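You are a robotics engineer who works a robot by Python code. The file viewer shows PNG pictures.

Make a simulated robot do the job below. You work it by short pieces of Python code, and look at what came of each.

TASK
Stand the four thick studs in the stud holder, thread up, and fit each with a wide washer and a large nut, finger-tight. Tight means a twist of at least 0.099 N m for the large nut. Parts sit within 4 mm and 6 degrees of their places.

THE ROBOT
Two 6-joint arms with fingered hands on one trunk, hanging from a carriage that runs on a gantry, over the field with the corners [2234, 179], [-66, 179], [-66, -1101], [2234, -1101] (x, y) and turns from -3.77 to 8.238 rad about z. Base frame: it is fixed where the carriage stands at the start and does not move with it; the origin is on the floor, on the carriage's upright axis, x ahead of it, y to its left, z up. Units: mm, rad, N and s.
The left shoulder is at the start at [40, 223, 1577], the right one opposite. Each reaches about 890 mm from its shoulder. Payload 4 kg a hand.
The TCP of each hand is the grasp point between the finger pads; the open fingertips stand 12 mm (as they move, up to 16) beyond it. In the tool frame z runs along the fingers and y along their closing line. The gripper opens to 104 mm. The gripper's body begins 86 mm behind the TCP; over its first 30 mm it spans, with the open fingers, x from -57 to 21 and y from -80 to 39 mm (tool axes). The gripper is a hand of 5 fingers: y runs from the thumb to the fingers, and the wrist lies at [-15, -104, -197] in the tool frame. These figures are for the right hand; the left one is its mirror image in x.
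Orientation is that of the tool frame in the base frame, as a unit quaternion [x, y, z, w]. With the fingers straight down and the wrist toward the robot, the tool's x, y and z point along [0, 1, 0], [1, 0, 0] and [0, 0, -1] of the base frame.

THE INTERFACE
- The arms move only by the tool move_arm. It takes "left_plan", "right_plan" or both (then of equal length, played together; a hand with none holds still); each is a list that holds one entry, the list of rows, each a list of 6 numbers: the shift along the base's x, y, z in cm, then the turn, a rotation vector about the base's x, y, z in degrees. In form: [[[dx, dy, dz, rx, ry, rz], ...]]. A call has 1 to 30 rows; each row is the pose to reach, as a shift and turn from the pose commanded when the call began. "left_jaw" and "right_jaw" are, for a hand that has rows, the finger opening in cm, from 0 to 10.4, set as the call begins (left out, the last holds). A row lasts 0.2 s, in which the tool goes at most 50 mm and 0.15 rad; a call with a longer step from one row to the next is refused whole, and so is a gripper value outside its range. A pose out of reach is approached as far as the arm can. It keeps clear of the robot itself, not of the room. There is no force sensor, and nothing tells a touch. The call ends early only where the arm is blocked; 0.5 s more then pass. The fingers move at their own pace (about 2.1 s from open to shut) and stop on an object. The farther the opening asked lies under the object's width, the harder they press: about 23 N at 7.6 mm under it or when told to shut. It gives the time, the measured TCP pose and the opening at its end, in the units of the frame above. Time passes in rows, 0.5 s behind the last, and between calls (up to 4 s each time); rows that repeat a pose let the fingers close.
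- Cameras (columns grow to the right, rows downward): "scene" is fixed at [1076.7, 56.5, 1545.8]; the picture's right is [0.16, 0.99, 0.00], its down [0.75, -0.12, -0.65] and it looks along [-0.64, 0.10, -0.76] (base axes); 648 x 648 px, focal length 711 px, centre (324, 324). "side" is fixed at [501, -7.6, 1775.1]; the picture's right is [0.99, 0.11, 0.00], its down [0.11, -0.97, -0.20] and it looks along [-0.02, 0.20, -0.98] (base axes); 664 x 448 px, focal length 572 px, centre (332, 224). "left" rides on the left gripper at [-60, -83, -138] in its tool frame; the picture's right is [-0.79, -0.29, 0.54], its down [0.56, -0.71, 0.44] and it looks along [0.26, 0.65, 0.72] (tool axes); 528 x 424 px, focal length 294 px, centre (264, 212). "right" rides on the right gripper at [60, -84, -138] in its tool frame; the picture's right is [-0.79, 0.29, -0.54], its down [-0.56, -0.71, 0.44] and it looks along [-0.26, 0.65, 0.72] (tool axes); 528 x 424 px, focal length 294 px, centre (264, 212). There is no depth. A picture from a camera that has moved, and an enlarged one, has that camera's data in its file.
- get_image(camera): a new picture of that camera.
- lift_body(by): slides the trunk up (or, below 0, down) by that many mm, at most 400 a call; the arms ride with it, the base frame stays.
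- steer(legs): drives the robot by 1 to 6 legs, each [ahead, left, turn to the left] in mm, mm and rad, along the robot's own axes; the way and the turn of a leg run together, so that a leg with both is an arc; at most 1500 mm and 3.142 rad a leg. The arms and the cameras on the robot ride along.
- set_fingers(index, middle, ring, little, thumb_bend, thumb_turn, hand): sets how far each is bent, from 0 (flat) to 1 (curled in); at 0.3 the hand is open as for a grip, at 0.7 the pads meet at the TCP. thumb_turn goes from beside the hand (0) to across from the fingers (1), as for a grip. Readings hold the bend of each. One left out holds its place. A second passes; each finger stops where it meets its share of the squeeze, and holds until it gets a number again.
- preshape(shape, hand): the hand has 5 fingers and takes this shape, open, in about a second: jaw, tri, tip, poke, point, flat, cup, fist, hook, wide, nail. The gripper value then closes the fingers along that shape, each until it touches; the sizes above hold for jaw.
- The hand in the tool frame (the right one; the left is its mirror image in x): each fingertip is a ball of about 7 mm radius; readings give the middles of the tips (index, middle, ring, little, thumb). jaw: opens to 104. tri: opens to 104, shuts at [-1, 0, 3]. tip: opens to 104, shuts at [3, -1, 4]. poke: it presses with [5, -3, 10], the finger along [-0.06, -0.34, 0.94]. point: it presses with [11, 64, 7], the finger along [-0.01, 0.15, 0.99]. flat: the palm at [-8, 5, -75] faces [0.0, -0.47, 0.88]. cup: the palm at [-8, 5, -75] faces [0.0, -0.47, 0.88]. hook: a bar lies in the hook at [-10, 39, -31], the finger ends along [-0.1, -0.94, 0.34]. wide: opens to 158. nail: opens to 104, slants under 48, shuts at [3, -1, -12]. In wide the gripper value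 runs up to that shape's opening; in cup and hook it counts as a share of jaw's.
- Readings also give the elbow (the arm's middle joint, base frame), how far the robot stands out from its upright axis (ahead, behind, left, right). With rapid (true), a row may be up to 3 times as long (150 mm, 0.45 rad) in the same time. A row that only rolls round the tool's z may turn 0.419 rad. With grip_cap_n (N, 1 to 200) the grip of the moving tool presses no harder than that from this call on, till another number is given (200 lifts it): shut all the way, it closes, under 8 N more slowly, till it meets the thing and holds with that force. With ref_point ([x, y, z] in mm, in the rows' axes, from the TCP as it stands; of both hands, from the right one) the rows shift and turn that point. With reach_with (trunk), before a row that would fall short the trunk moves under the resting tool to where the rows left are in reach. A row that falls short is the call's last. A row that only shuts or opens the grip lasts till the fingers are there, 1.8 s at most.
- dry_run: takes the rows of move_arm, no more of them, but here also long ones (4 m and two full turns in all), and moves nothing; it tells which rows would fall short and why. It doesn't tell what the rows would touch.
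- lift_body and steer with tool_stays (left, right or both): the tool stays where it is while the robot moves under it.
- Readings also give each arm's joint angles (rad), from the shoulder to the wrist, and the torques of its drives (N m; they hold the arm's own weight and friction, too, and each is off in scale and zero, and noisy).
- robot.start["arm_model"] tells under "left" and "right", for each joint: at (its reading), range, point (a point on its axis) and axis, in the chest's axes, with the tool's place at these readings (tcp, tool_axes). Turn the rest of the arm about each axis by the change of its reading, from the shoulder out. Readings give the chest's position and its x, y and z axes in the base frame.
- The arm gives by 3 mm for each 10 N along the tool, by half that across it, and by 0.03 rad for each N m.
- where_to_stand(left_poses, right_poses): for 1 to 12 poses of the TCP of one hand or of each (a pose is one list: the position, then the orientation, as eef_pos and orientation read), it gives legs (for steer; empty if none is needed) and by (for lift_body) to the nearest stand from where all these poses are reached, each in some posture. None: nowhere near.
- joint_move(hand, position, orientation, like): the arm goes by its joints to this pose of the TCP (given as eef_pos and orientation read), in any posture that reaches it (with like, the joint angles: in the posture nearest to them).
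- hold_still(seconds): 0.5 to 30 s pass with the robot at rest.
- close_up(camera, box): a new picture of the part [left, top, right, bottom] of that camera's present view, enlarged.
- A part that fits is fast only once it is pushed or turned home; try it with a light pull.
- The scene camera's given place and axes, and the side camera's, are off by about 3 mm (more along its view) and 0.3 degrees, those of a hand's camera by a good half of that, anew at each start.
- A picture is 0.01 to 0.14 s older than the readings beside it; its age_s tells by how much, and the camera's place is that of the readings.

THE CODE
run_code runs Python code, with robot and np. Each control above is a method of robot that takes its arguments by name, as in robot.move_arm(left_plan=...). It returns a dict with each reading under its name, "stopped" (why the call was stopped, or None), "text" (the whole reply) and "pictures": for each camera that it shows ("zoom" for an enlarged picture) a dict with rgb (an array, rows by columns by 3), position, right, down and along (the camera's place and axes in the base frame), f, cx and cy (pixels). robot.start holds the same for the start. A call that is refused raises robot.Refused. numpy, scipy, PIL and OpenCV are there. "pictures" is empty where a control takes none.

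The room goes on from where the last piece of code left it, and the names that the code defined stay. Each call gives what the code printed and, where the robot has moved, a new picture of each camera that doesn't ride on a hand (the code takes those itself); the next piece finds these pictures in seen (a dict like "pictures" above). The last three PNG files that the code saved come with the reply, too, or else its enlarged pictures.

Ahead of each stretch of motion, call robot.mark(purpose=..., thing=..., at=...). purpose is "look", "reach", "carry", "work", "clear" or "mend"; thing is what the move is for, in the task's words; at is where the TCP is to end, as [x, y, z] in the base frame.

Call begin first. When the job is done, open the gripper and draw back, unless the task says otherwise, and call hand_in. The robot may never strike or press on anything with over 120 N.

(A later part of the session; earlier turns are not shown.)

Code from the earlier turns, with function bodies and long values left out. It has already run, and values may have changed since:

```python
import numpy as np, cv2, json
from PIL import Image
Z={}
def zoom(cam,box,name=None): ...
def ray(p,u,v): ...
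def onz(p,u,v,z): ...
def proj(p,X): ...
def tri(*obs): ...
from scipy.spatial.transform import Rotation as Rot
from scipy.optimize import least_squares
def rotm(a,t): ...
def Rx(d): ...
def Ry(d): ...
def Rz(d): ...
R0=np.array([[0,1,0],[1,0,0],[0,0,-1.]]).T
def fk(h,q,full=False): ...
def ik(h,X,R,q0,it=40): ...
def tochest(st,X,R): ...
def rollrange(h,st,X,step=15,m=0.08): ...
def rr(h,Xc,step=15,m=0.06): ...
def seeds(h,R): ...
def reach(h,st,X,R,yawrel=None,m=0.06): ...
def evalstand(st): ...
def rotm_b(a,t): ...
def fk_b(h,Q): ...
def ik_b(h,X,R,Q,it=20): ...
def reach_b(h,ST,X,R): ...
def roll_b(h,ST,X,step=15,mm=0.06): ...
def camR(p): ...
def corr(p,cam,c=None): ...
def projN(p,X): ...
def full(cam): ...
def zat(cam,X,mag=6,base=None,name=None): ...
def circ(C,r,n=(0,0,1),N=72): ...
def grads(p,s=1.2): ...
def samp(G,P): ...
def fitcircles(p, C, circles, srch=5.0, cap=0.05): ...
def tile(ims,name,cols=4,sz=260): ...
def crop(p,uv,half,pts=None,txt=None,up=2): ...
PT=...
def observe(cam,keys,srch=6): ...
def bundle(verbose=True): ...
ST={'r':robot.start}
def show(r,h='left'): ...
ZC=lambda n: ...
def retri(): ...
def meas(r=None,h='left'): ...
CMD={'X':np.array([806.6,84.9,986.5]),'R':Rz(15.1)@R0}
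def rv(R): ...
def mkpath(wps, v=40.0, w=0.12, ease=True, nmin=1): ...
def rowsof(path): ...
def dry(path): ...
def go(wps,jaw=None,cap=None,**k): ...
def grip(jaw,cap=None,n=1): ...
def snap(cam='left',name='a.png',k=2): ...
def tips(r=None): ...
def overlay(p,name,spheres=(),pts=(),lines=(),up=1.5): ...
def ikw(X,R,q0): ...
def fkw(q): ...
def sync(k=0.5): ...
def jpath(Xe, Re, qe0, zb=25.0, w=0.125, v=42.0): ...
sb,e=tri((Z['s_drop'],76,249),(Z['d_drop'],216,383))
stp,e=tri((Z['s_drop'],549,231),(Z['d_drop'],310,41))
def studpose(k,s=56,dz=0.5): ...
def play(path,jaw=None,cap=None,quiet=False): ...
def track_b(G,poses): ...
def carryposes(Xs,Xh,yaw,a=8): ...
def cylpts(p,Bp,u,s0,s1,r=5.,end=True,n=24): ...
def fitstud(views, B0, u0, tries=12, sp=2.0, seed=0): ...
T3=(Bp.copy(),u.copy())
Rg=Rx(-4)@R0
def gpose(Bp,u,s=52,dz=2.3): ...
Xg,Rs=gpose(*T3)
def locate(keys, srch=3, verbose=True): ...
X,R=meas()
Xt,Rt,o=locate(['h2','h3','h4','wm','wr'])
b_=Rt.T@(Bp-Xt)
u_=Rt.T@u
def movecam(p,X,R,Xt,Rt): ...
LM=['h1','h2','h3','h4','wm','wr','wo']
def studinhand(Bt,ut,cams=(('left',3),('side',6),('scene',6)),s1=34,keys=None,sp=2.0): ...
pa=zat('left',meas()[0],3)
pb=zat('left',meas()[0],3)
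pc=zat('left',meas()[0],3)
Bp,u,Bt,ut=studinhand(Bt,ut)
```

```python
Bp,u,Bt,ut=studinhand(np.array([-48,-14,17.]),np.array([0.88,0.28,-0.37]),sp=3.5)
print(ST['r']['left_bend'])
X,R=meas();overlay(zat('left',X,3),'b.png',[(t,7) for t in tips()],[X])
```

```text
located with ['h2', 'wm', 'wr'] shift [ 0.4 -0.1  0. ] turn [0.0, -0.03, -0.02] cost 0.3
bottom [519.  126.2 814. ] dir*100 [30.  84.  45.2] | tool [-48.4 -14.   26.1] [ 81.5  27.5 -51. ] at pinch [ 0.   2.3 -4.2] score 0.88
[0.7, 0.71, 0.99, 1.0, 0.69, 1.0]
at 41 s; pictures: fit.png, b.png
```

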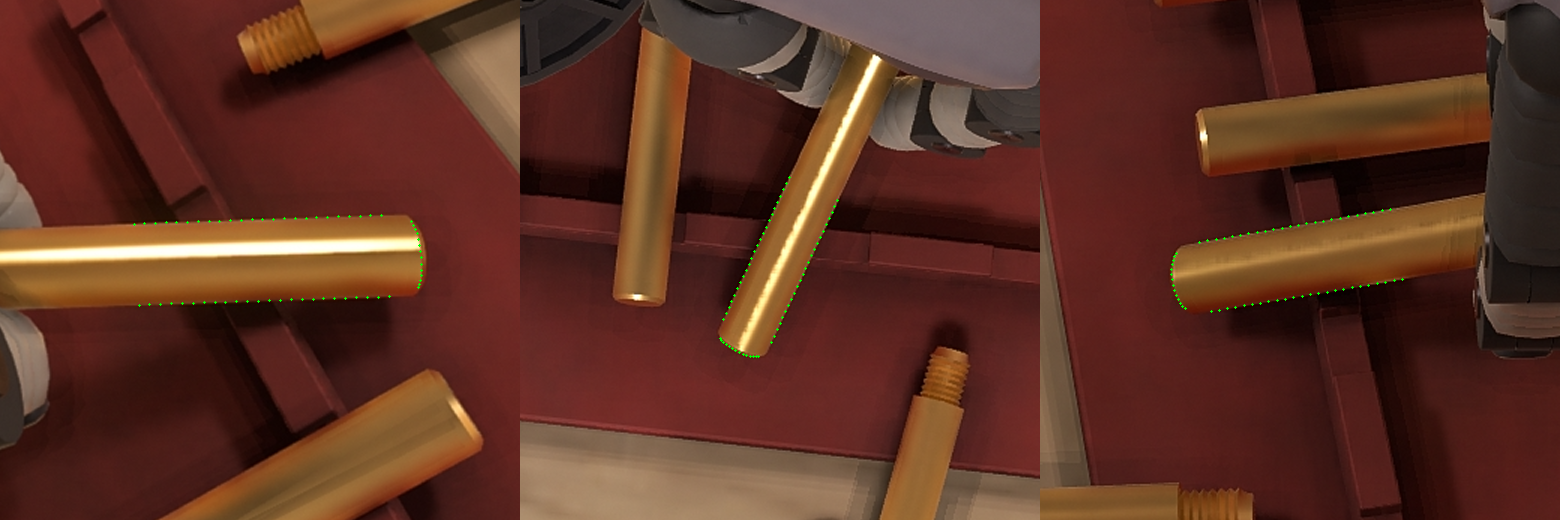

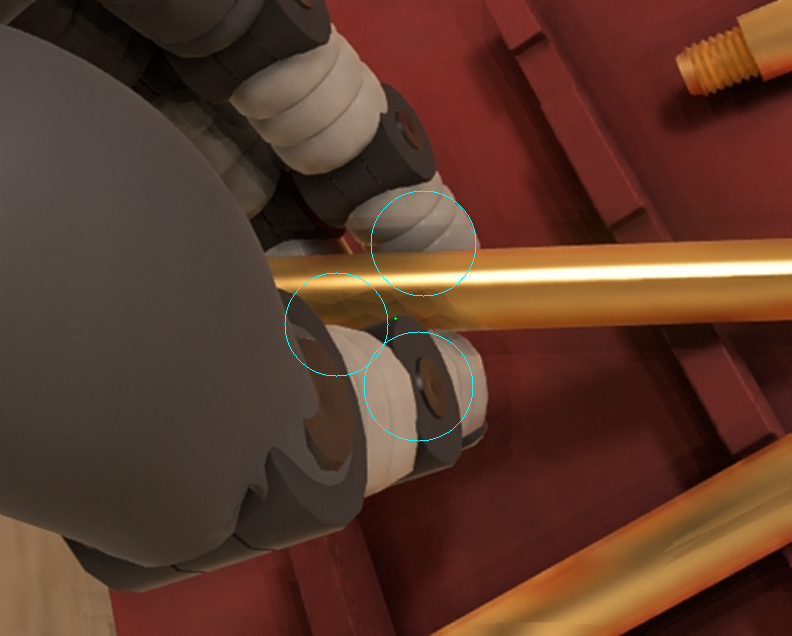

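```python
sync(0.5)
def align(u,ut_):
    u=u/np.linalg.norm(u);ut_=np.array(ut_,float)/np.linalg.norm(ut_);ax=np.cross(u,ut_);return rotm(ax,np.arctan2(np.linalg.norm(ax),u@ut_))
X,R=meas()
R1=Rz(18.5)@R;u1=R1@ut;R2=align(u1,[0.02,1,0.11])@R1
ue=R2@ut;Be=np.array([535,146.5,820.0])-ue*20.5;Xe=Be-R2@Bt
print(Xe,'tips',(Xe+np.array(ST['r']['left_fingertips'])@R2.T).tolist())
robot.mark(purpose='mend',thing='thick stud',at=Xe.tolist())
path=mkpath([(Xe+[0,-2,14],R2)],v=20,w=0.11)+[(Xe+[0,0,5],R2),(Xe,R2)]
play(path);print(ST['r']['left_fingertips'])
Bp,u,Bt,ut=studinhand(Bt,ut,sp=4)
```

```text
[533.6 182.8 820.7] tips [[544.0351085129571, 178.78865361419068, 819.5794615591126], [536.5054424931004, 191.8145388636041, 813.0986866750011], [519.1071157463467, 229.7346660965548, 865.8943510523911], [511.9010399079709, 244.4381325216808, 865.5772610071845], [525.3756795683184, 180.6795539267082, 818.2046133972768]]
t 42.6 pos [536.7 182.1 824.9] err [ 3.1 -0.7  4.2] rot err [0.0, -0.27, -0.49] w 3.8 J [0.288, 0.824, 0.0, 0.859, 1.452, -1.096, -0.581] chest z 1347.1
[[-6.5, 8.2, 2.9], [9.5, 2.0, 1.8], [25.6, -5.6, -61.4], [41.9, -9.0, -66.7], [-0.4, -7.6, 2.2]]
located with ['wm', 'wr'] shift [0.3 0.1 0.3] turn [-0.02, -0.02, 0.02] cost 0.3
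bottom [539.4 126.1 822.4] dir*100 [-1.8 99.2 12.6] | tool [-48.4 -12.1  25.8] [ 81.9  22.9 -52.5] at pinch [ 0.   1.4 -5.2] score 0.86
at 43 s; pictures: scene, side, fit.png
```

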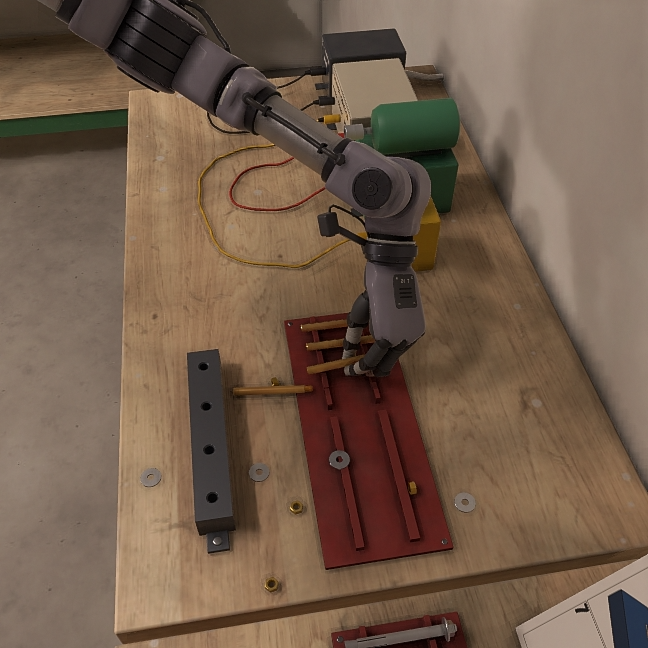

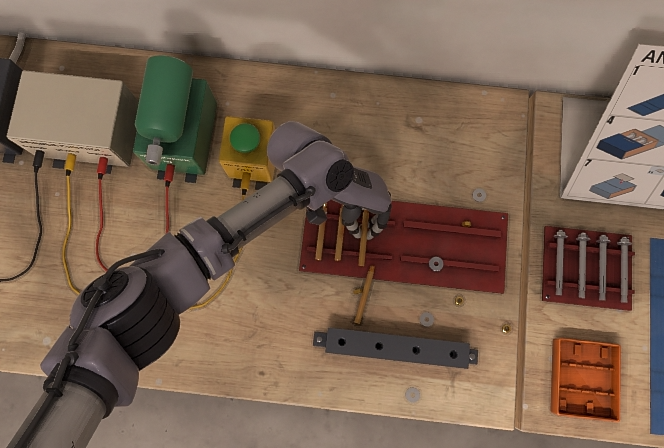

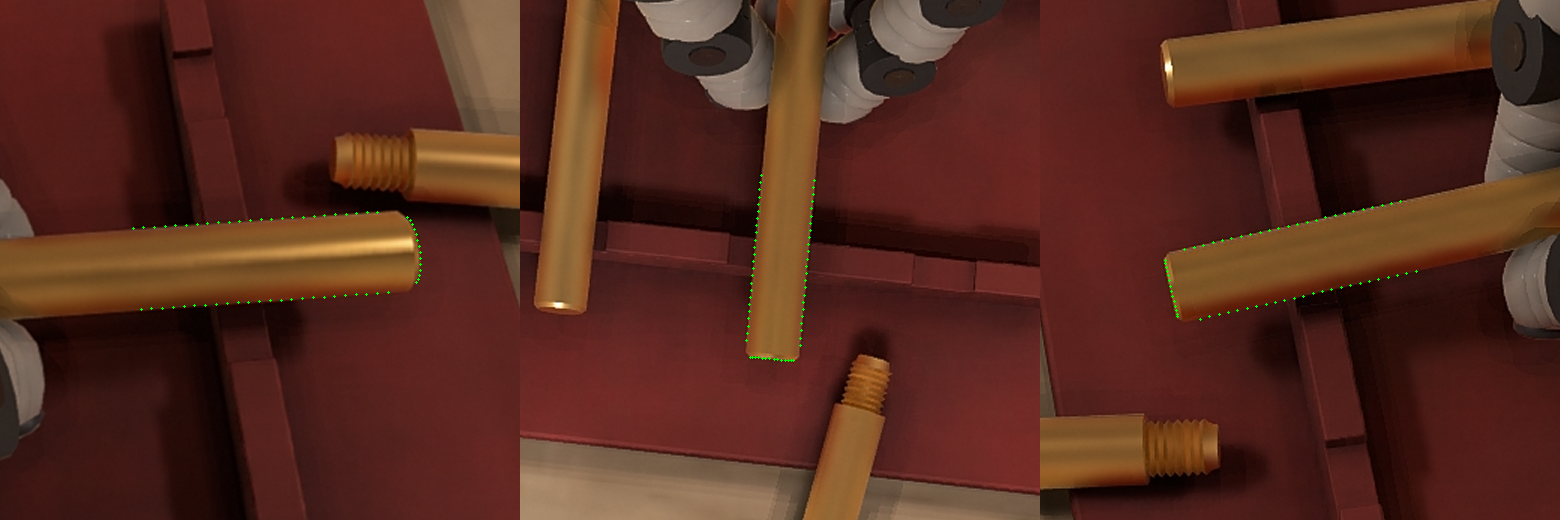

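```python
X,R=meas();tp=tips()
overlay(zat('scene',X+[5,15,0],6),'a.png',[(t,7) for t in tp],[X])
overlay(zat('side',X+[5,5,0],6),'b.png',[(t,7) for t in tp],[X])
print(ST['r']['left_joint torques'])
```

```text
[5.79, 18.44, 0.52, 1.73, -1.55, 1.06, -0.07]
at 43 s; pictures: a.png, b.png
```

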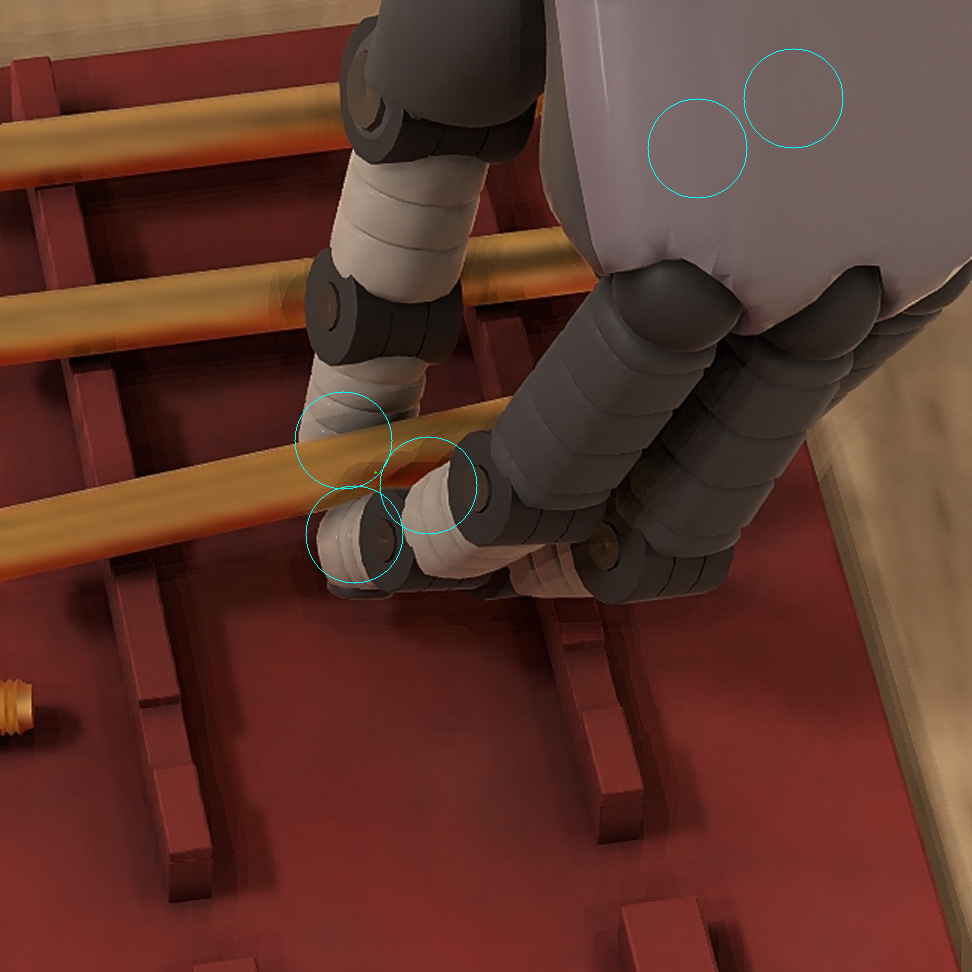

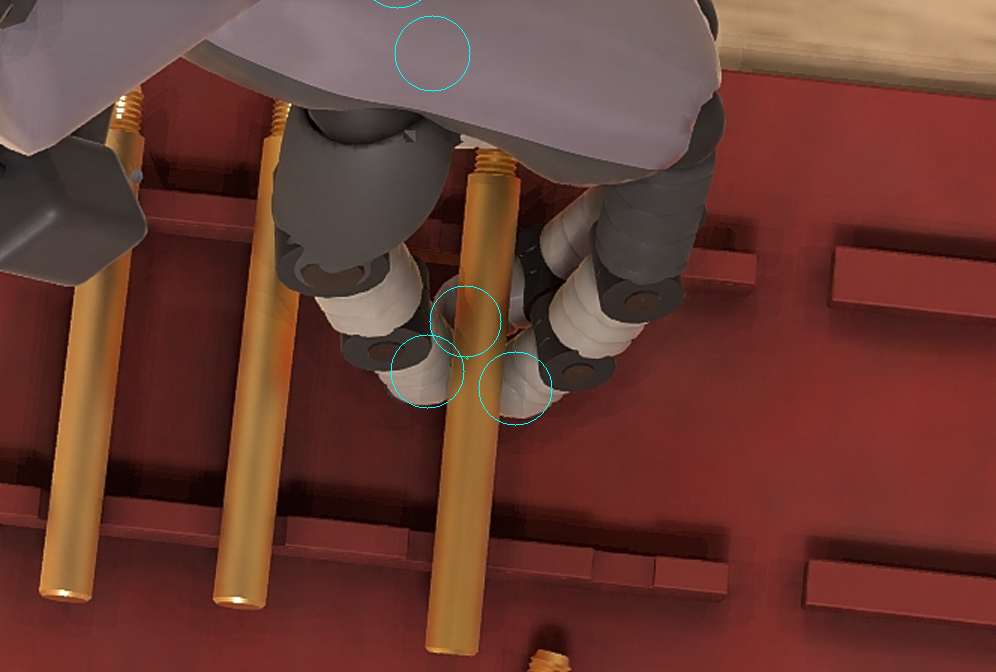

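```python
Xe=CMD['X']+[-0.8,-9,-1.2]
play([(CMD['X']+[-0.5,-4,4.5],CMD['R']),(Xe+[0,0,4],CMD['R']),(Xe,CMD['R'])]);print(ST['r']['left_fingertips'])
Bp,u,Bt,ut=studinhand(Bt,ut,sp=3)
```

```text
t 43.7 pos [533.8 175.1 820.4] err [1.  1.3 0.9] rot err [0.11, 0.15, -0.16] w 2.4 J [0.244, 0.824, 0.0, 0.915, 1.452, -1.077, -0.543] chest z 1347.0
[[-6.8, 7.4, 3.2], [9.3, 5.3, 1.9], [25.6, -5.6, -61.4], [41.9, -9.0, -66.7], [-0.4, -7.6, 2.2]]
located with ['wm', 'wr'] shift [-0.1  0.5  1.2] turn [0.01, -0.04, -0.03] cost 2.3
bottom [535.1 118.9 819.8] dir*100 [ 3.7 99.4 10.2] | tool [-49.1 -13.6  25. ] [ 81.5  28.9 -50.2] at pinch [ 0.   3.8 -5.3] score 0.87
at 44 s; pictures: scene, side, fit.png
```

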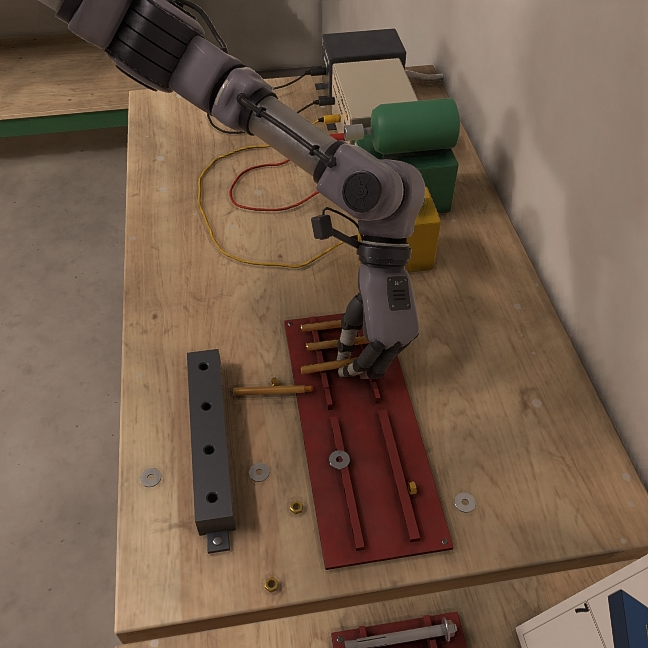

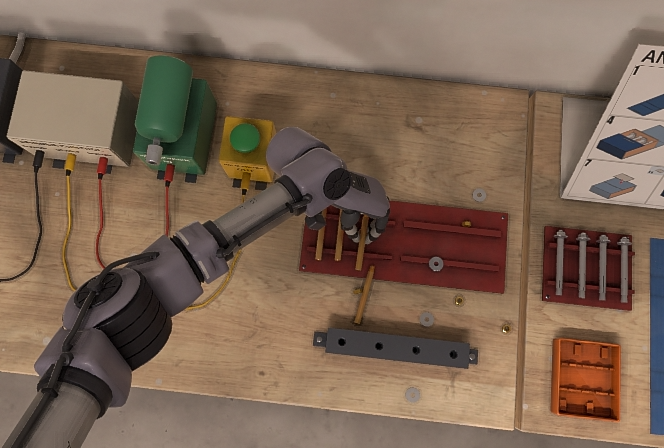

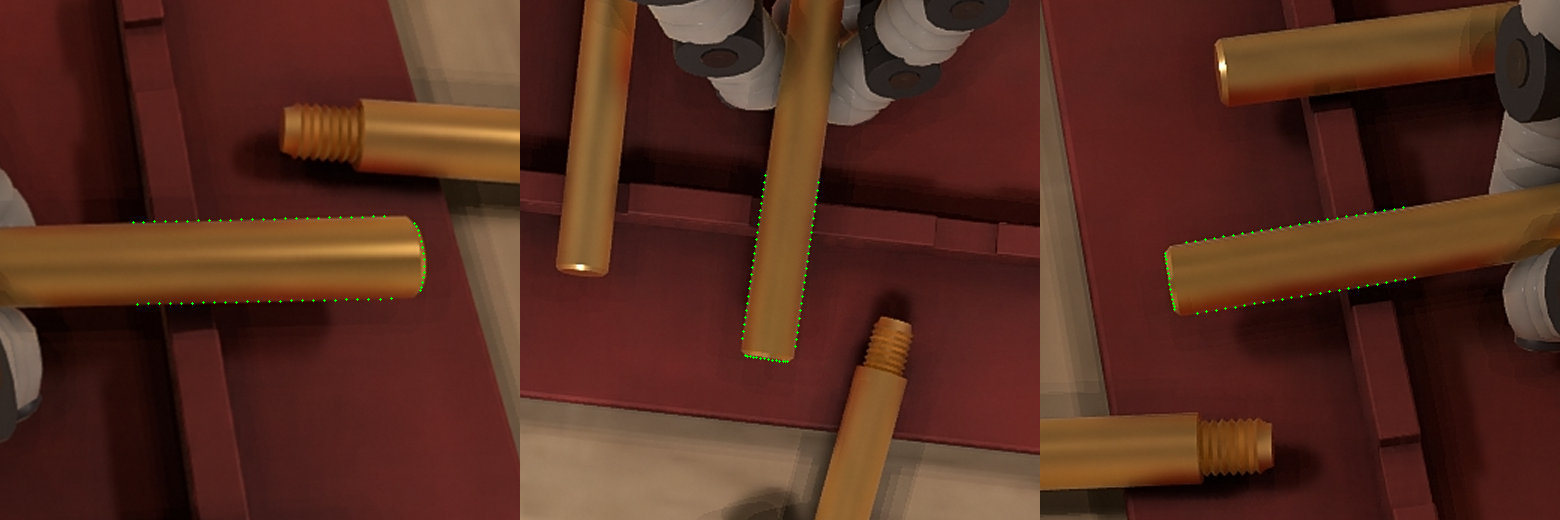

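```python
sync(0.5)
def track1(path,q0=None):
    q=np.array(ST['r']['left_joint angles'] if q0 is None else q0,float);Qs=[];mm=9
    for X,R in path:
        q2,e,mar=ikw(X,R,q);mm=min(mm,mar.min(),-q2[5]-0.15,q2[1]+0.2,-1 if e>1 else 9,1.0-np.abs(q2-q).max());q=q2;Qs.append(q)
    return mm,np.array(Qs)
def standR(Rc,ut,yaw):
    R=align(Rc@ut,[0,0,1])@Rc;zz=R[:,2];return Rz(yaw-np.degrees(np.arctan2(-zz[0],zz[1])))@R
def standpath(B0,B1,Rc,Re,Bt,n=12):
    w=rv(Re@Rc.T);P=[]
    for s in np.linspace(0,1,n+1)[1:]:
        R=Rot.from_rotvec(s*w).as_matrix()@Rc;P.append((B0+s*(B1-B0)-R@Bt,R))
    return P
B0=CMD['X']+CMD['R']@Bt
for yaw in(-30,-15,0,15,30,45):
    Re=standR(CMD['R'],ut,yaw)
    P=standpath(B0,np.array([535,112,808.]),CMD['R'],Re,Bt)
    P2=[(np.array(b)-Re@Bt,Re) for b in((535,105,850),(590,70,850),(640,35,850),(700,-2,850),(700,-2,806))]
    m,Q=track1(P+P2);print(yaw,round(m,2),np.round(Q[[3,7,11,14,15,16],5],2).tolist(),np.round(Q[[3,7,11,14,15,16],4],2).tolist(),np.round(Q[-1],2).tolist())
```

```text
-30 -1 [-0.57, -0.22, -0.33, -0.15, -0.18, -0.11] [1.1, 0.11, -2.19, -1.36, -0.79, -1.96] [-0.07, 0.3, 0.0, 1.33, -1.96, -0.11, 1.31]
-15 0.18 [-0.61, -0.41, -0.42, -0.41, -0.41, -0.38] [0.9, -0.16, -1.59, -1.19, -1.27, -1.59] [-0.02, 0.11, 0.0, 1.29, -1.59, -0.38, 0.81]
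0 0.17 [-0.68, -0.63, -0.62, -0.66, -0.68, -0.66] [0.75, -0.25, -1.32, -1.29, -1.43, -1.59] [0.07, -0.0, 0.0, 1.19, -1.59, -0.66, 0.78]
15 0.11 [-0.76, -0.84, -0.86, -0.92, -0.95, -0.94] [0.63, -0.32, -1.26, -1.39, -1.52, -1.6] [0.21, -0.07, 0.0, 1.02, -1.6, -0.94, 0.84]
30 0.08 [-0.85, -1.02, -1.1, -1.19, -1.23, -1.22] [0.55, -0.39, -1.26, -1.43, -1.53, -1.58] [0.39, -0.1, 0.0, 0.76, -1.58, -1.22, 0.95]
45 0.07 [-0.94, -1.19, -1.34, -1.44, -1.49, -1.46] [0.49, -0.45, -1.25, -1.41, -1.47, -1.48] [0.67, -0.11, 0.0, 0.28, -1.48, -1.46, 1.19]
at 44 s; pictures: none, as the robot has not moved
```

```python
robot.mark(purpose='carry',thing='thick stud',at=[700,-2,865])
Re=standR(CMD['R'],ut,-5)
P=standpath(B0,np.array([535,122,808.]),CMD['R'],Re,Bt,n=15)[:10]
path=mkpath(P,w=0.125);print(len(path),track1(path)[0])
play(path);print(ST['r']['left_fingertips'])
Bp,u,Bt,ut=studinhand(Bt,ut,sp=3)
```

```text
9 0.3964521210316574
t 45.9 pos [533.2 149.9 858.6] err [ 0.4 -1.  -0.8] rot err [-0.21, -0.02, 0.12] w 0.1 J [-0.321, 0.644, 0.0, 1.632, -0.204, -0.552, 0.421] chest z 1346.9
[[-6.5, 7.2, 4.1], [9.3, 5.3, 1.9], [26.9, -5.3, -61.5], [42.1, -9.1, -68.4], [-0.5, -6.0, 3.2]]
located with ['wm', 'wr'] shift [-0.2 -0.4 -0.3] turn [0.01, 0.02, -0.02] cost 0.3
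bottom [533.4 117.1 810.4] dir*100 [ 4.  48.6 87.3] | tool [-50.3 -15.8  23.8] [ 81.6  31.  -48.8] at pinch [ 0.   3.4 -6.2] score 0.53
at 46 s; pictures: scene, side, fit.png
```

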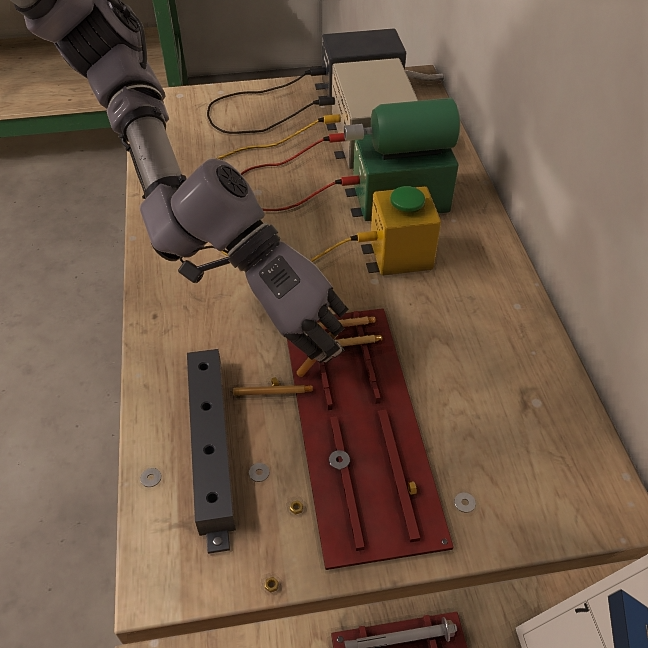

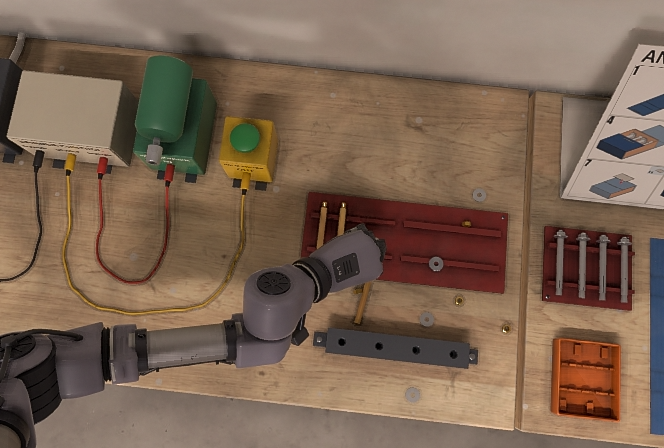

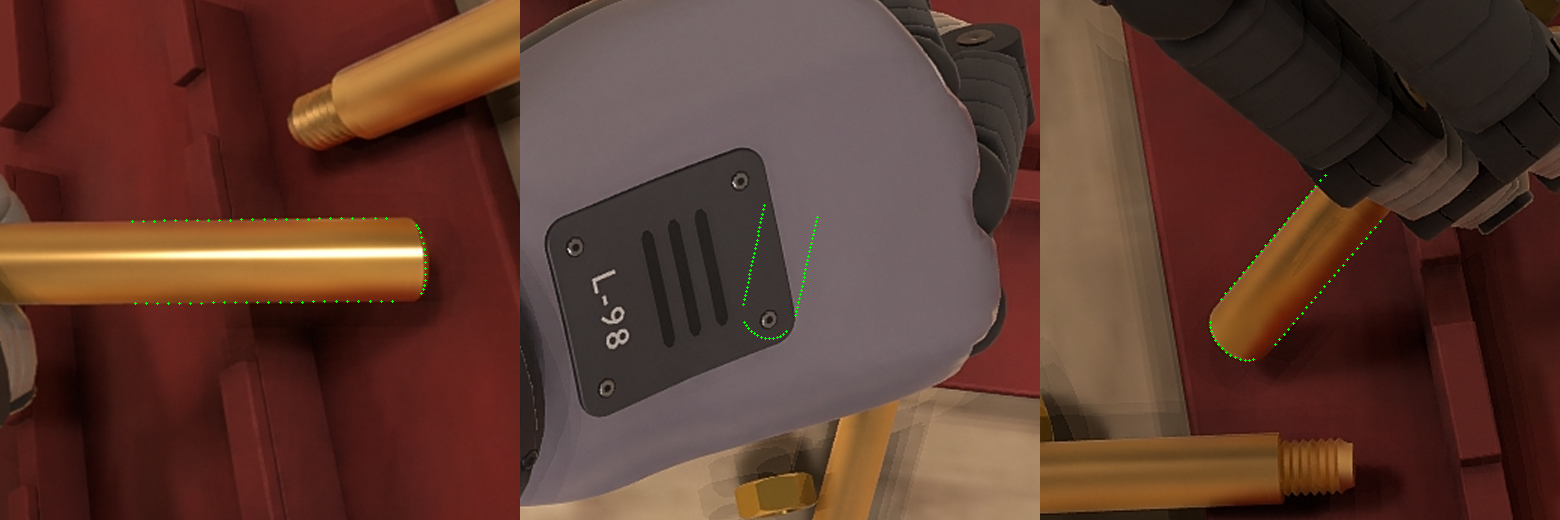

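```python
sync(0.4)
def footpath(Bs,Rc,Re,Bt,fr):
    w=rv(Re@Rc.T);return [(np.array(b,float)-Rot.from_rotvec(f*w).as_matrix()@Rc@Bt,Rot.from_rotvec(f*w).as_matrix()@Rc) for b,f in zip(Bs,fr)]
Re=standR(CMD['R'],ut,-5)
H=PT['h4']
P=footpath([(545,108,838),(600,72,856),(660,30,856),(H[0]-5,H[1]+4,848),(H[0],H[1],841)],CMD['R'],Re,Bt,[0.2,0.6,0.95,1,1])
path=mkpath(P,v=42,w=0.125);print(len(path),track1(path)[0])
r=robot.dry_run(left_plan=[rowsof(path)]);print(r['text'][:100])
if r['text'].startswith('every'):
    play(path);print(ST['r']['left_fingertips'])
    Bp,u,Bt,ut=studinhand(Bt,ut,cams=(('left',3),('scene',6)),sp=2.5,keys=['h2','h3','wm','wo','wr'],s1=26)
    print('foot - hole',Bp-H);snap(name='b.png')
```

```text
7 0.21385424102294492
every row is in reach
left fingertips at the last pose, as now bent (base frame): [[706.0, 5.0, 893.
t 47.8 pos [696.2   1.4 896.8] err [-1.6 -2.2 -1.8] rot err [0.03, 0.11, 0.1] w 0.0 J [0.021, 0.012, 0.0, 1.351, -1.485, -0.592, 0.637] chest z 1346.9
[[-6.4, 7.0, 3.0], [10.3, 4.6, 2.8], [27.1, -5.6, -61.7], [42.1, -9.1, -68.4], [-0.5, -4.2, 2.5]]
located with ['wr'] shift [ 2.  -0.5 -2.9] turn [-0.08, -0.05, -0.06] cost 9.3
bottom [700.5  -1.9 831.8] dir*100 [41.9 11.  90.1] | tool [-52.7 -17.3  28. ] [ 65.7  68.6 -31.3] at pinch [-0.  37.7  2.9] score 0.34
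foot - hole [ 0.  -0.4 -2.8]
at 48 s; pictures: scene, side, fit.png, b.png
```

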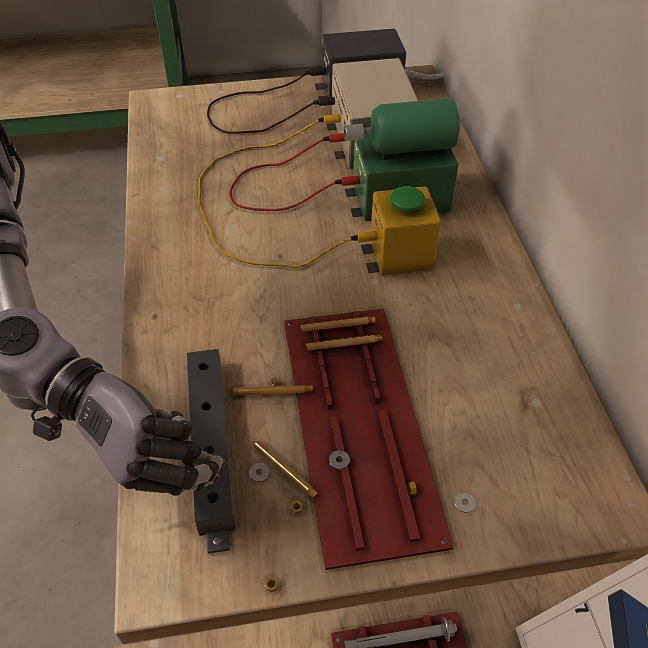

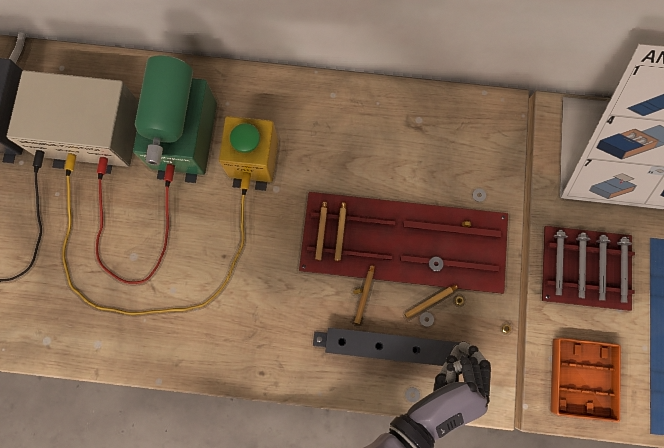

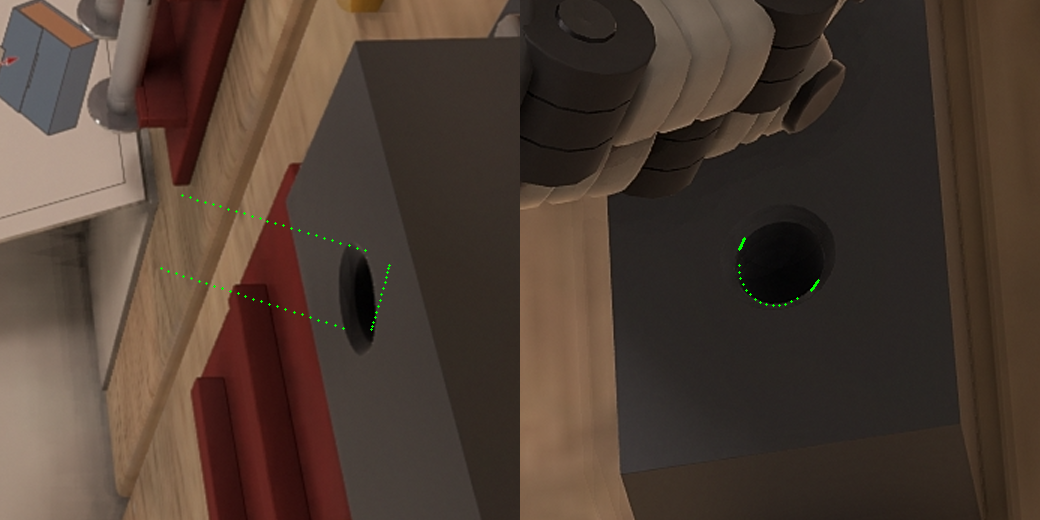

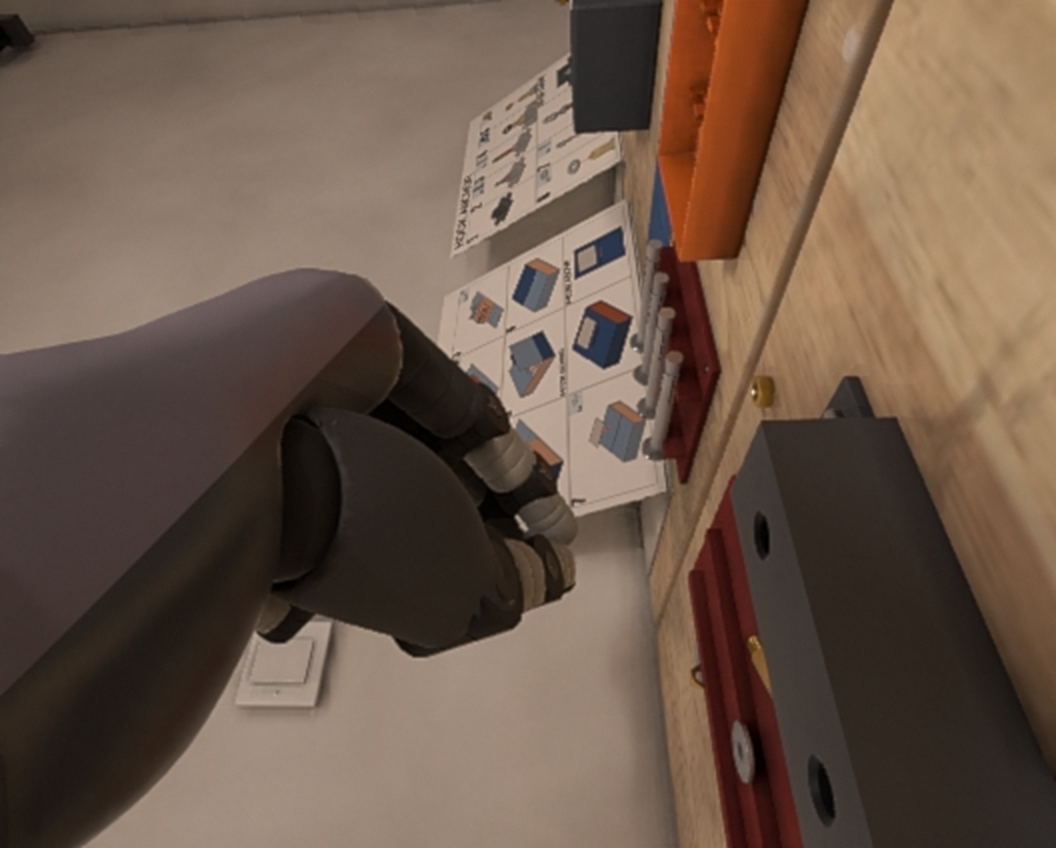

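```python
sync(0.6)
robot.mark(purpose='mend',thing='thick stud',at=[670,80,812])
r=robot.preshape(shape='nail',hand='left');show(r);print(r['left_fingertips'],r['left_bend'])
grip(20,cap=5);print(ST['r']['left_fingertips'],ST['r']['left_bend'])
X,R=meas();tp=tips()
pn1=zat('side',X,6);overlay(pn1,'a.png',[(t,7) for t in tp],[X],[(X,X+R@[0,0,-20]),(X,X+R@[0,20,0])],up=2)
pn2=zat('scene',X,6);overlay(pn2,'b.png',[(t,7) for t in tp],[X],[(X,X+R@[0,0,-20]),(X,X+R@[0,20,0])])
pn3=zat('left',X+R@[0,0,-8],3);overlay(pn3,'c.png',[(t,7) for t in tp],[X],[(X,X+R@[0,0,-20]),(X,X+R@[0,20,0])],up=2)
XN,RN=X,R
```

```text
t 48.7 stop None pos [699.2, 3.3, 898.8] q [0.52, 0.688, 0.428, -0.27] w 95.8 J [0.023, 0.016, 0.0, 1.351, -1.482, -0.588, 0.637]
[[-9.9, 53.7, 4.9], [9.5, -3.9, -46.0], [25.7, -6.6, -55.0], [41.5, -9.9, -61.5], [0.3, -55.5, 1.2]] [0.33, 0.92, 0.95, 0.96, 0.35, 0.98]
t 51.1 pos [699.1   3.3 898.8] err [2.3 1.  1.3] rot err [0.01, 0.04, 0.04] w 21.0 J [0.023, 0.016, 0.0, 1.351, -1.482, -0.588, 0.635] chest z 1346.9
[[-6.8, 16.4, -12.0], [10.7, -4.2, -47.1], [25.9, -6.4, -54.1], [41.5, -9.9, -61.5], [-0.5, -18.5, -12.7]] [0.72, 0.93, 0.95, 0.96, 0.5, 1.0]
at 51 s; pictures: scene, side, a.png, b.png, c.png
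```

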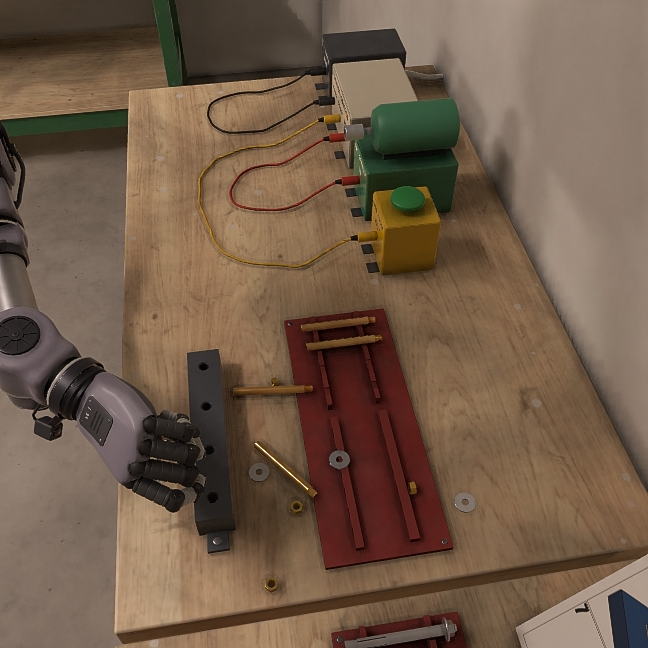

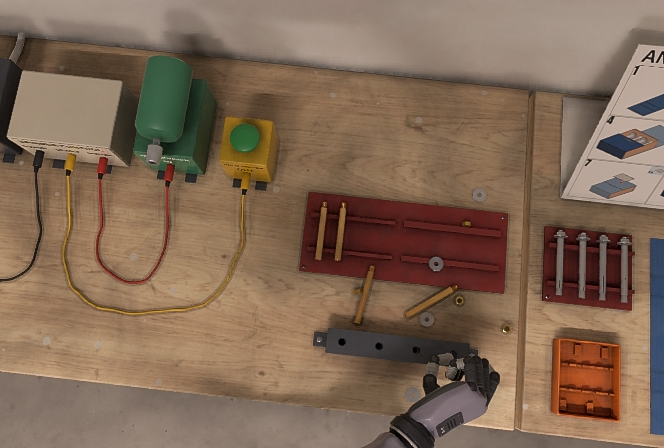

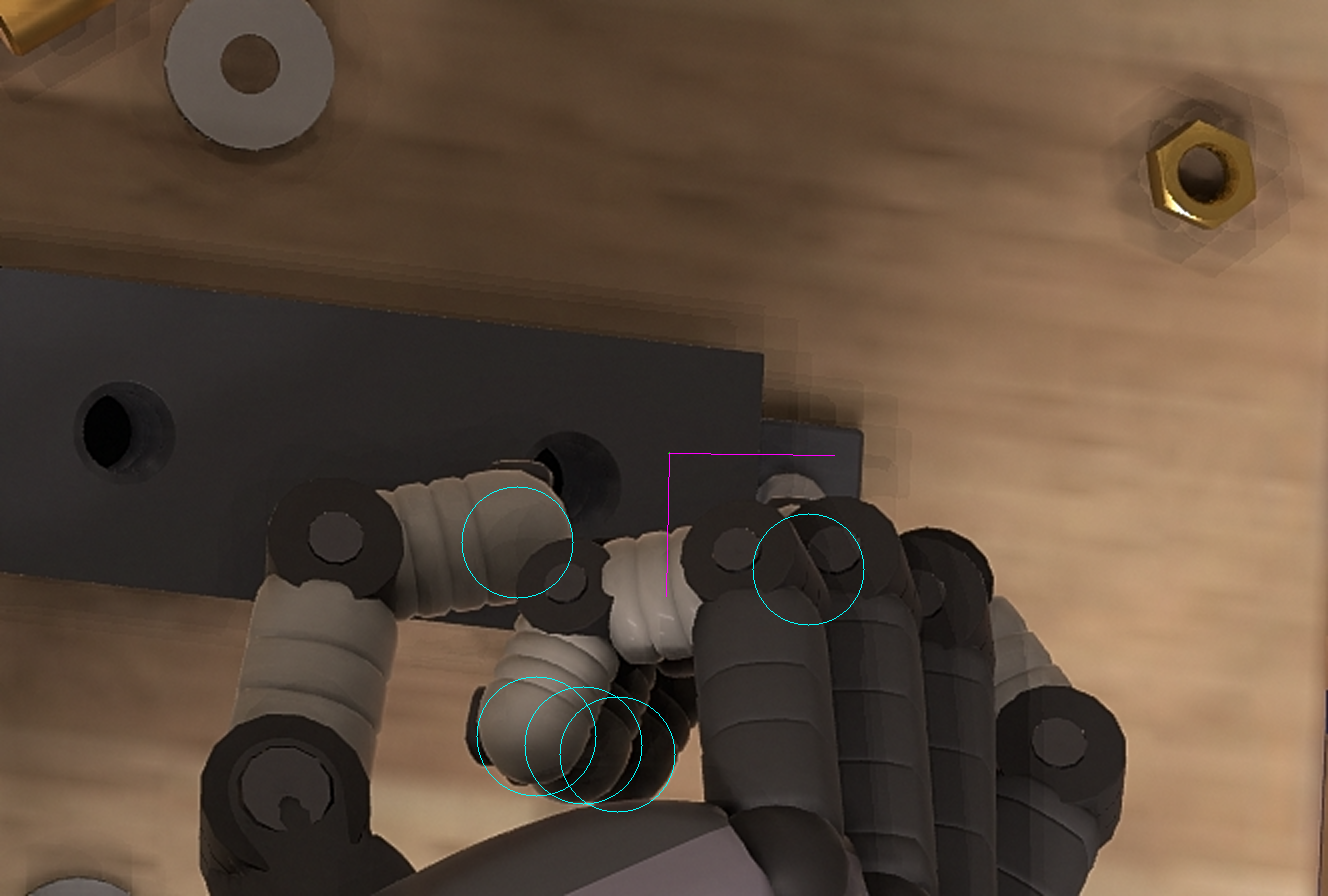

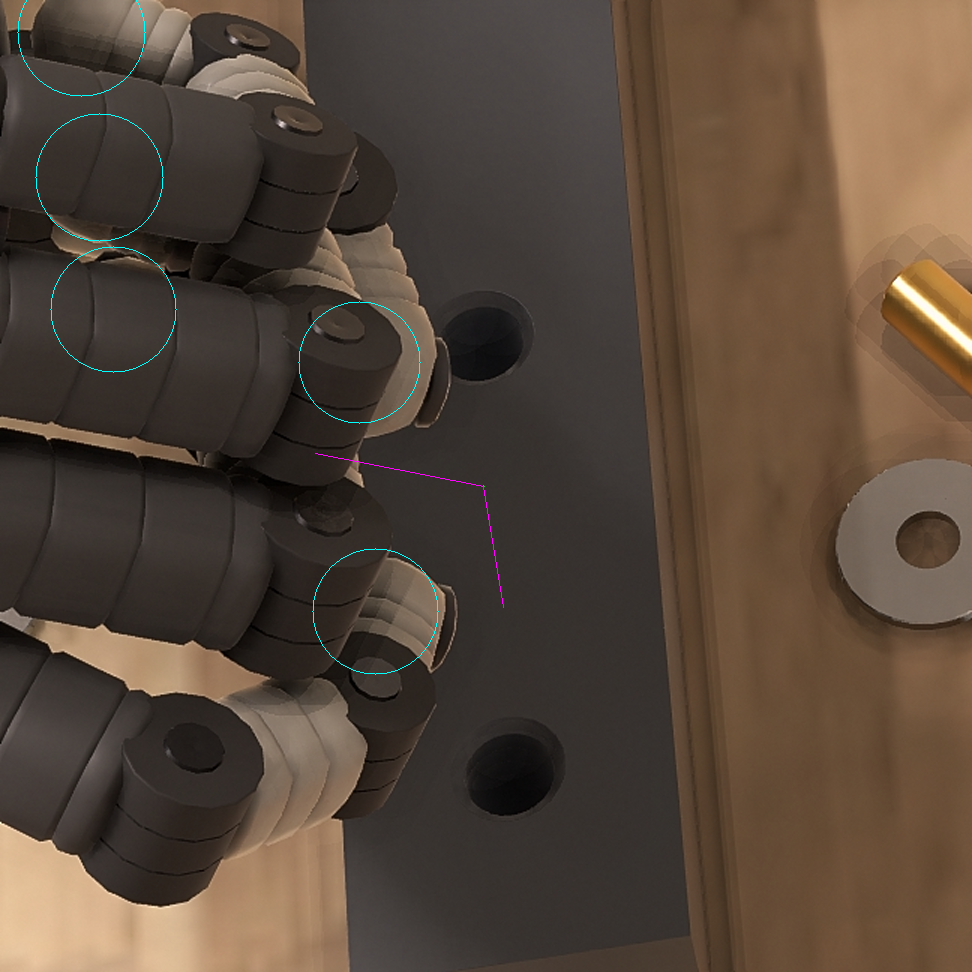

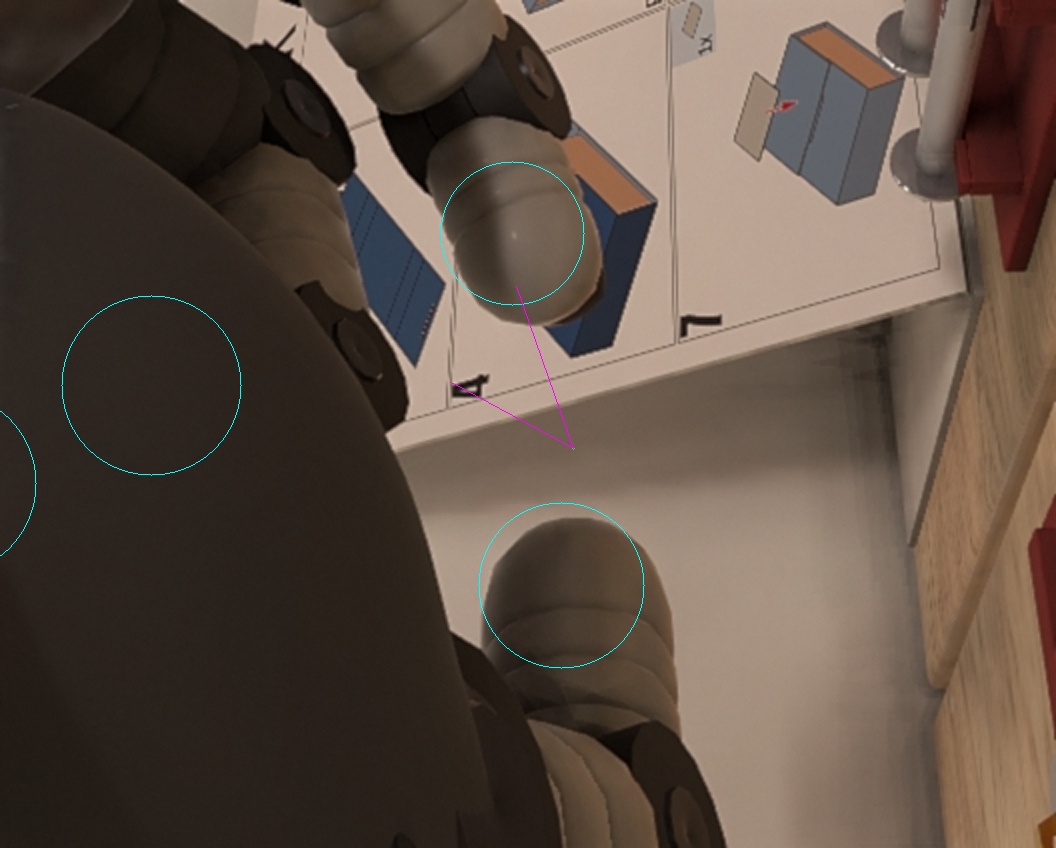

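```python
sync(0.8)
zat('scene',[665,78,805],6,name='s_B');zat('side',[665,78,805],6,name='d_B')
p=pn1
for nm,uv,xt in(('th IP',(336,537),8),('th MP',(286,788),10),('th nail front',(552,478),0),('th nail back',(490,465),0),('th tip front',(573,540),0),('th IP bottom',(330,479),0),('idx PIP',(1059,742),-3),('mid PIP',(930,592),22),('mid PIP bottom',(935,528),14),('ring PIP bottom',(845,497),30),('little PIP bottom',(735,503),48)):
    o_,d_=ray(p,uv[0]/2,uv[1]/2);ot=RN.T@(o_-XN);dt=RN.T@d_;print(nm,ot+dt*(xt-ot[0])/dt[0])
for nm,a,b in(('idx DIP',None,None),):
    pass
print('idx DIP cap (scene)',[RN.T@(ray(pn2,377/1.5,677/1.5)[0]+s*ray(pn2,377/1.5,677/1.5)[1]-XN) for s in(735,740,745,750)])
print('idx nail (scene)',[RN.T@(ray(pn2,447/1.5,588/1.5)[0]+s*ray(pn2,447/1.5,588/1.5)[1]-XN) for s in(745,750,755,760)])
```

```text
th IP [  8.  -39.7 -17.2]
th MP [ 10.  -43.6 -52.5]
th nail front [  0.  -14.4  -3.8]
th nail back [  0.  -22.2  -2.1]
th tip front [  0.  -11.6 -12.4]
th IP bottom [  0.  -42.1  -4.5]
idx PIP [ -3.   46.2 -36.6]
mid PIP [ 22.   32.9 -30.8]
mid PIP bottom [ 14.   33.  -17.8]
ring PIP bottom [ 30.   23.8 -23. ]
little PIP bottom [ 48.   12.7 -34.4]
idx DIP cap (scene) [array([-12.1,  20.8, -10.2]), array([-15.1,  17.1,  -8.7]), array([-18.1,  13.5,  -7.1]), array([-21.2,   9.8,  -5.6])]
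idx nail (scene) [array([-8.6,  7.9, -1.9]), array([-11.6,   4.2,  -0.3]), array([-14.6,   0.5,   1.3]), array([-17.6,  -3.2,   2.9])]
at 51 s; pictures: s_B.png, d_B.png
```

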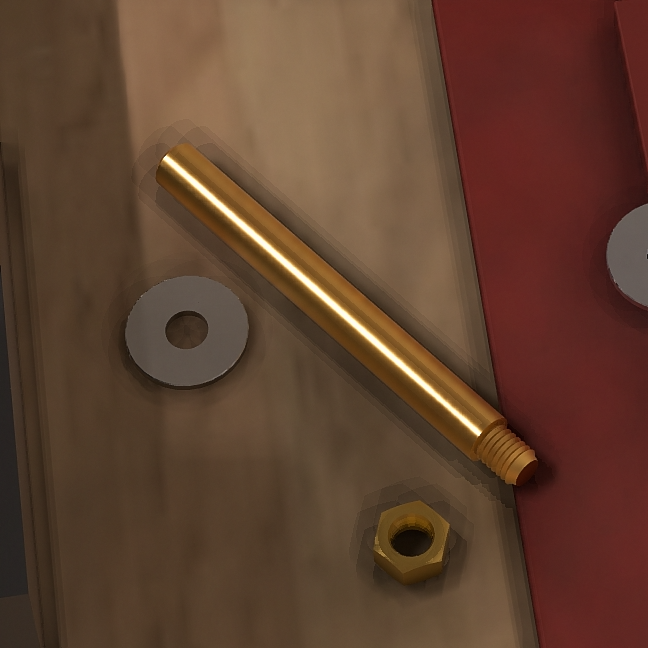

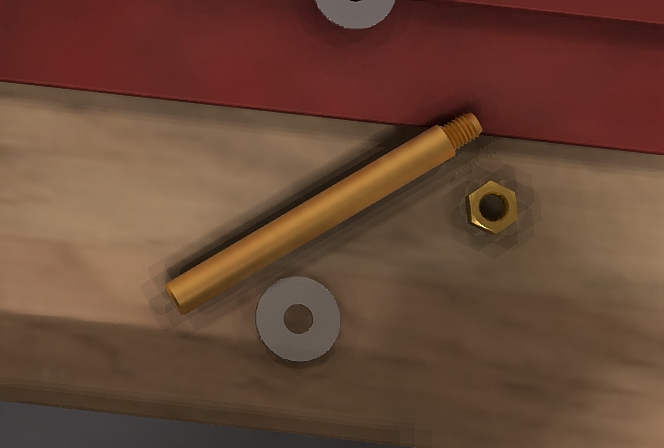

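```python
b0=tri((Z['s_B'],171,162),(Z['d_B'],175,298))[0];t0_=tri((Z['s_B'],526,471),(Z['d_B'],479,121))[0];print(b0,t0_,np.linalg.norm(t0_-b0))
BB,uB,sc=fitstud([(Z['s_B'],3,86,True),(Z['d_B'],3,86,True)],b0,t0_-b0,sp=0.6);print(BB,uB*100,sc,BB+uB*100)
Image.open('fit.png').save('a.png')
pa=zat('scene',[551,80,805],6);pb=zat('side',[551,80,805],6)
BA,uA,sc=fitstud([(pa,3,86,True),(pb,3,86,True)],sb,stp-sb,sp=0.6);print(BA,uA*100,sc,BA+uA*100)
o1,i1=observe('side',['wm','wr'],3);o2,i2=observe('scene',['wm','wr'],3)
for a,b in zip(o1,o2): print(a['k'],tri((corr(a['p'],'side'),*a['uv']),(corr(b['p'],'scene'),*b['uv'])),PT[a['k']])
nrm=np.cross(uB,[0,0,1]);nrm/=np.linalg.norm(nrm)
for nm,P in(('wm',PT['wm']),('nA',tri((Z['s_B'],412,531),(Z['d_B'],494,206))[0])): print(nm,P,'along',(P-BB)@uB,'across',(P-BB)@nrm)
print('tray edge',[onz(Z['d_B'],*uv,803) for uv in((10,80),(400,120),(650,148))])
for s in(45,50,55): P=BB+uB*s;print(s,P,P+nrm*45,P-nrm*45)
```

```text
[623.5  52.5 804.3] [703.9 111.2 810. ] 99.76103556308583
[623.3  52.4 803.6] [80.5 59.1  4.5] 0.6403849529203028 [703.9 111.5 808. ]
[542.7  32.  803.5] [16.5 98.3  7.5] 0.6899831392283868 [559.1 130.4 811. ]
wm (array([659. ,  51.3, 800.2]), [0.03, 0.03]) [658.9  51.2 800.3]
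wr (array([665.6, 144.8, 814.5]), [0.03, 0.03]) [665.6 144.8 814.2]
wm [658.9  51.2 800.3] along 27.80005836157719 across 22.01239862186123
nA [710.6  88.4 805.9] along 91.60306392512965 across 22.61535568458597
tray edge [array([571.7, 109.2, 803. ]), array([683., 110., 803.]), array([754.2, 109.9, 803. ])]
45 [659.6  79.  805.6] [686.2  42.8 805.6] [633.  115.3 805.6]
50 [663.6  82.  805.8] [690.2  45.7 805.8] [637.  118.3 805.8]
55 [667.6  84.9 806. ] [694.3  48.7 806. ] [641.  121.2 806. ]
at 51 s; pictures: a.png, fit.png
```

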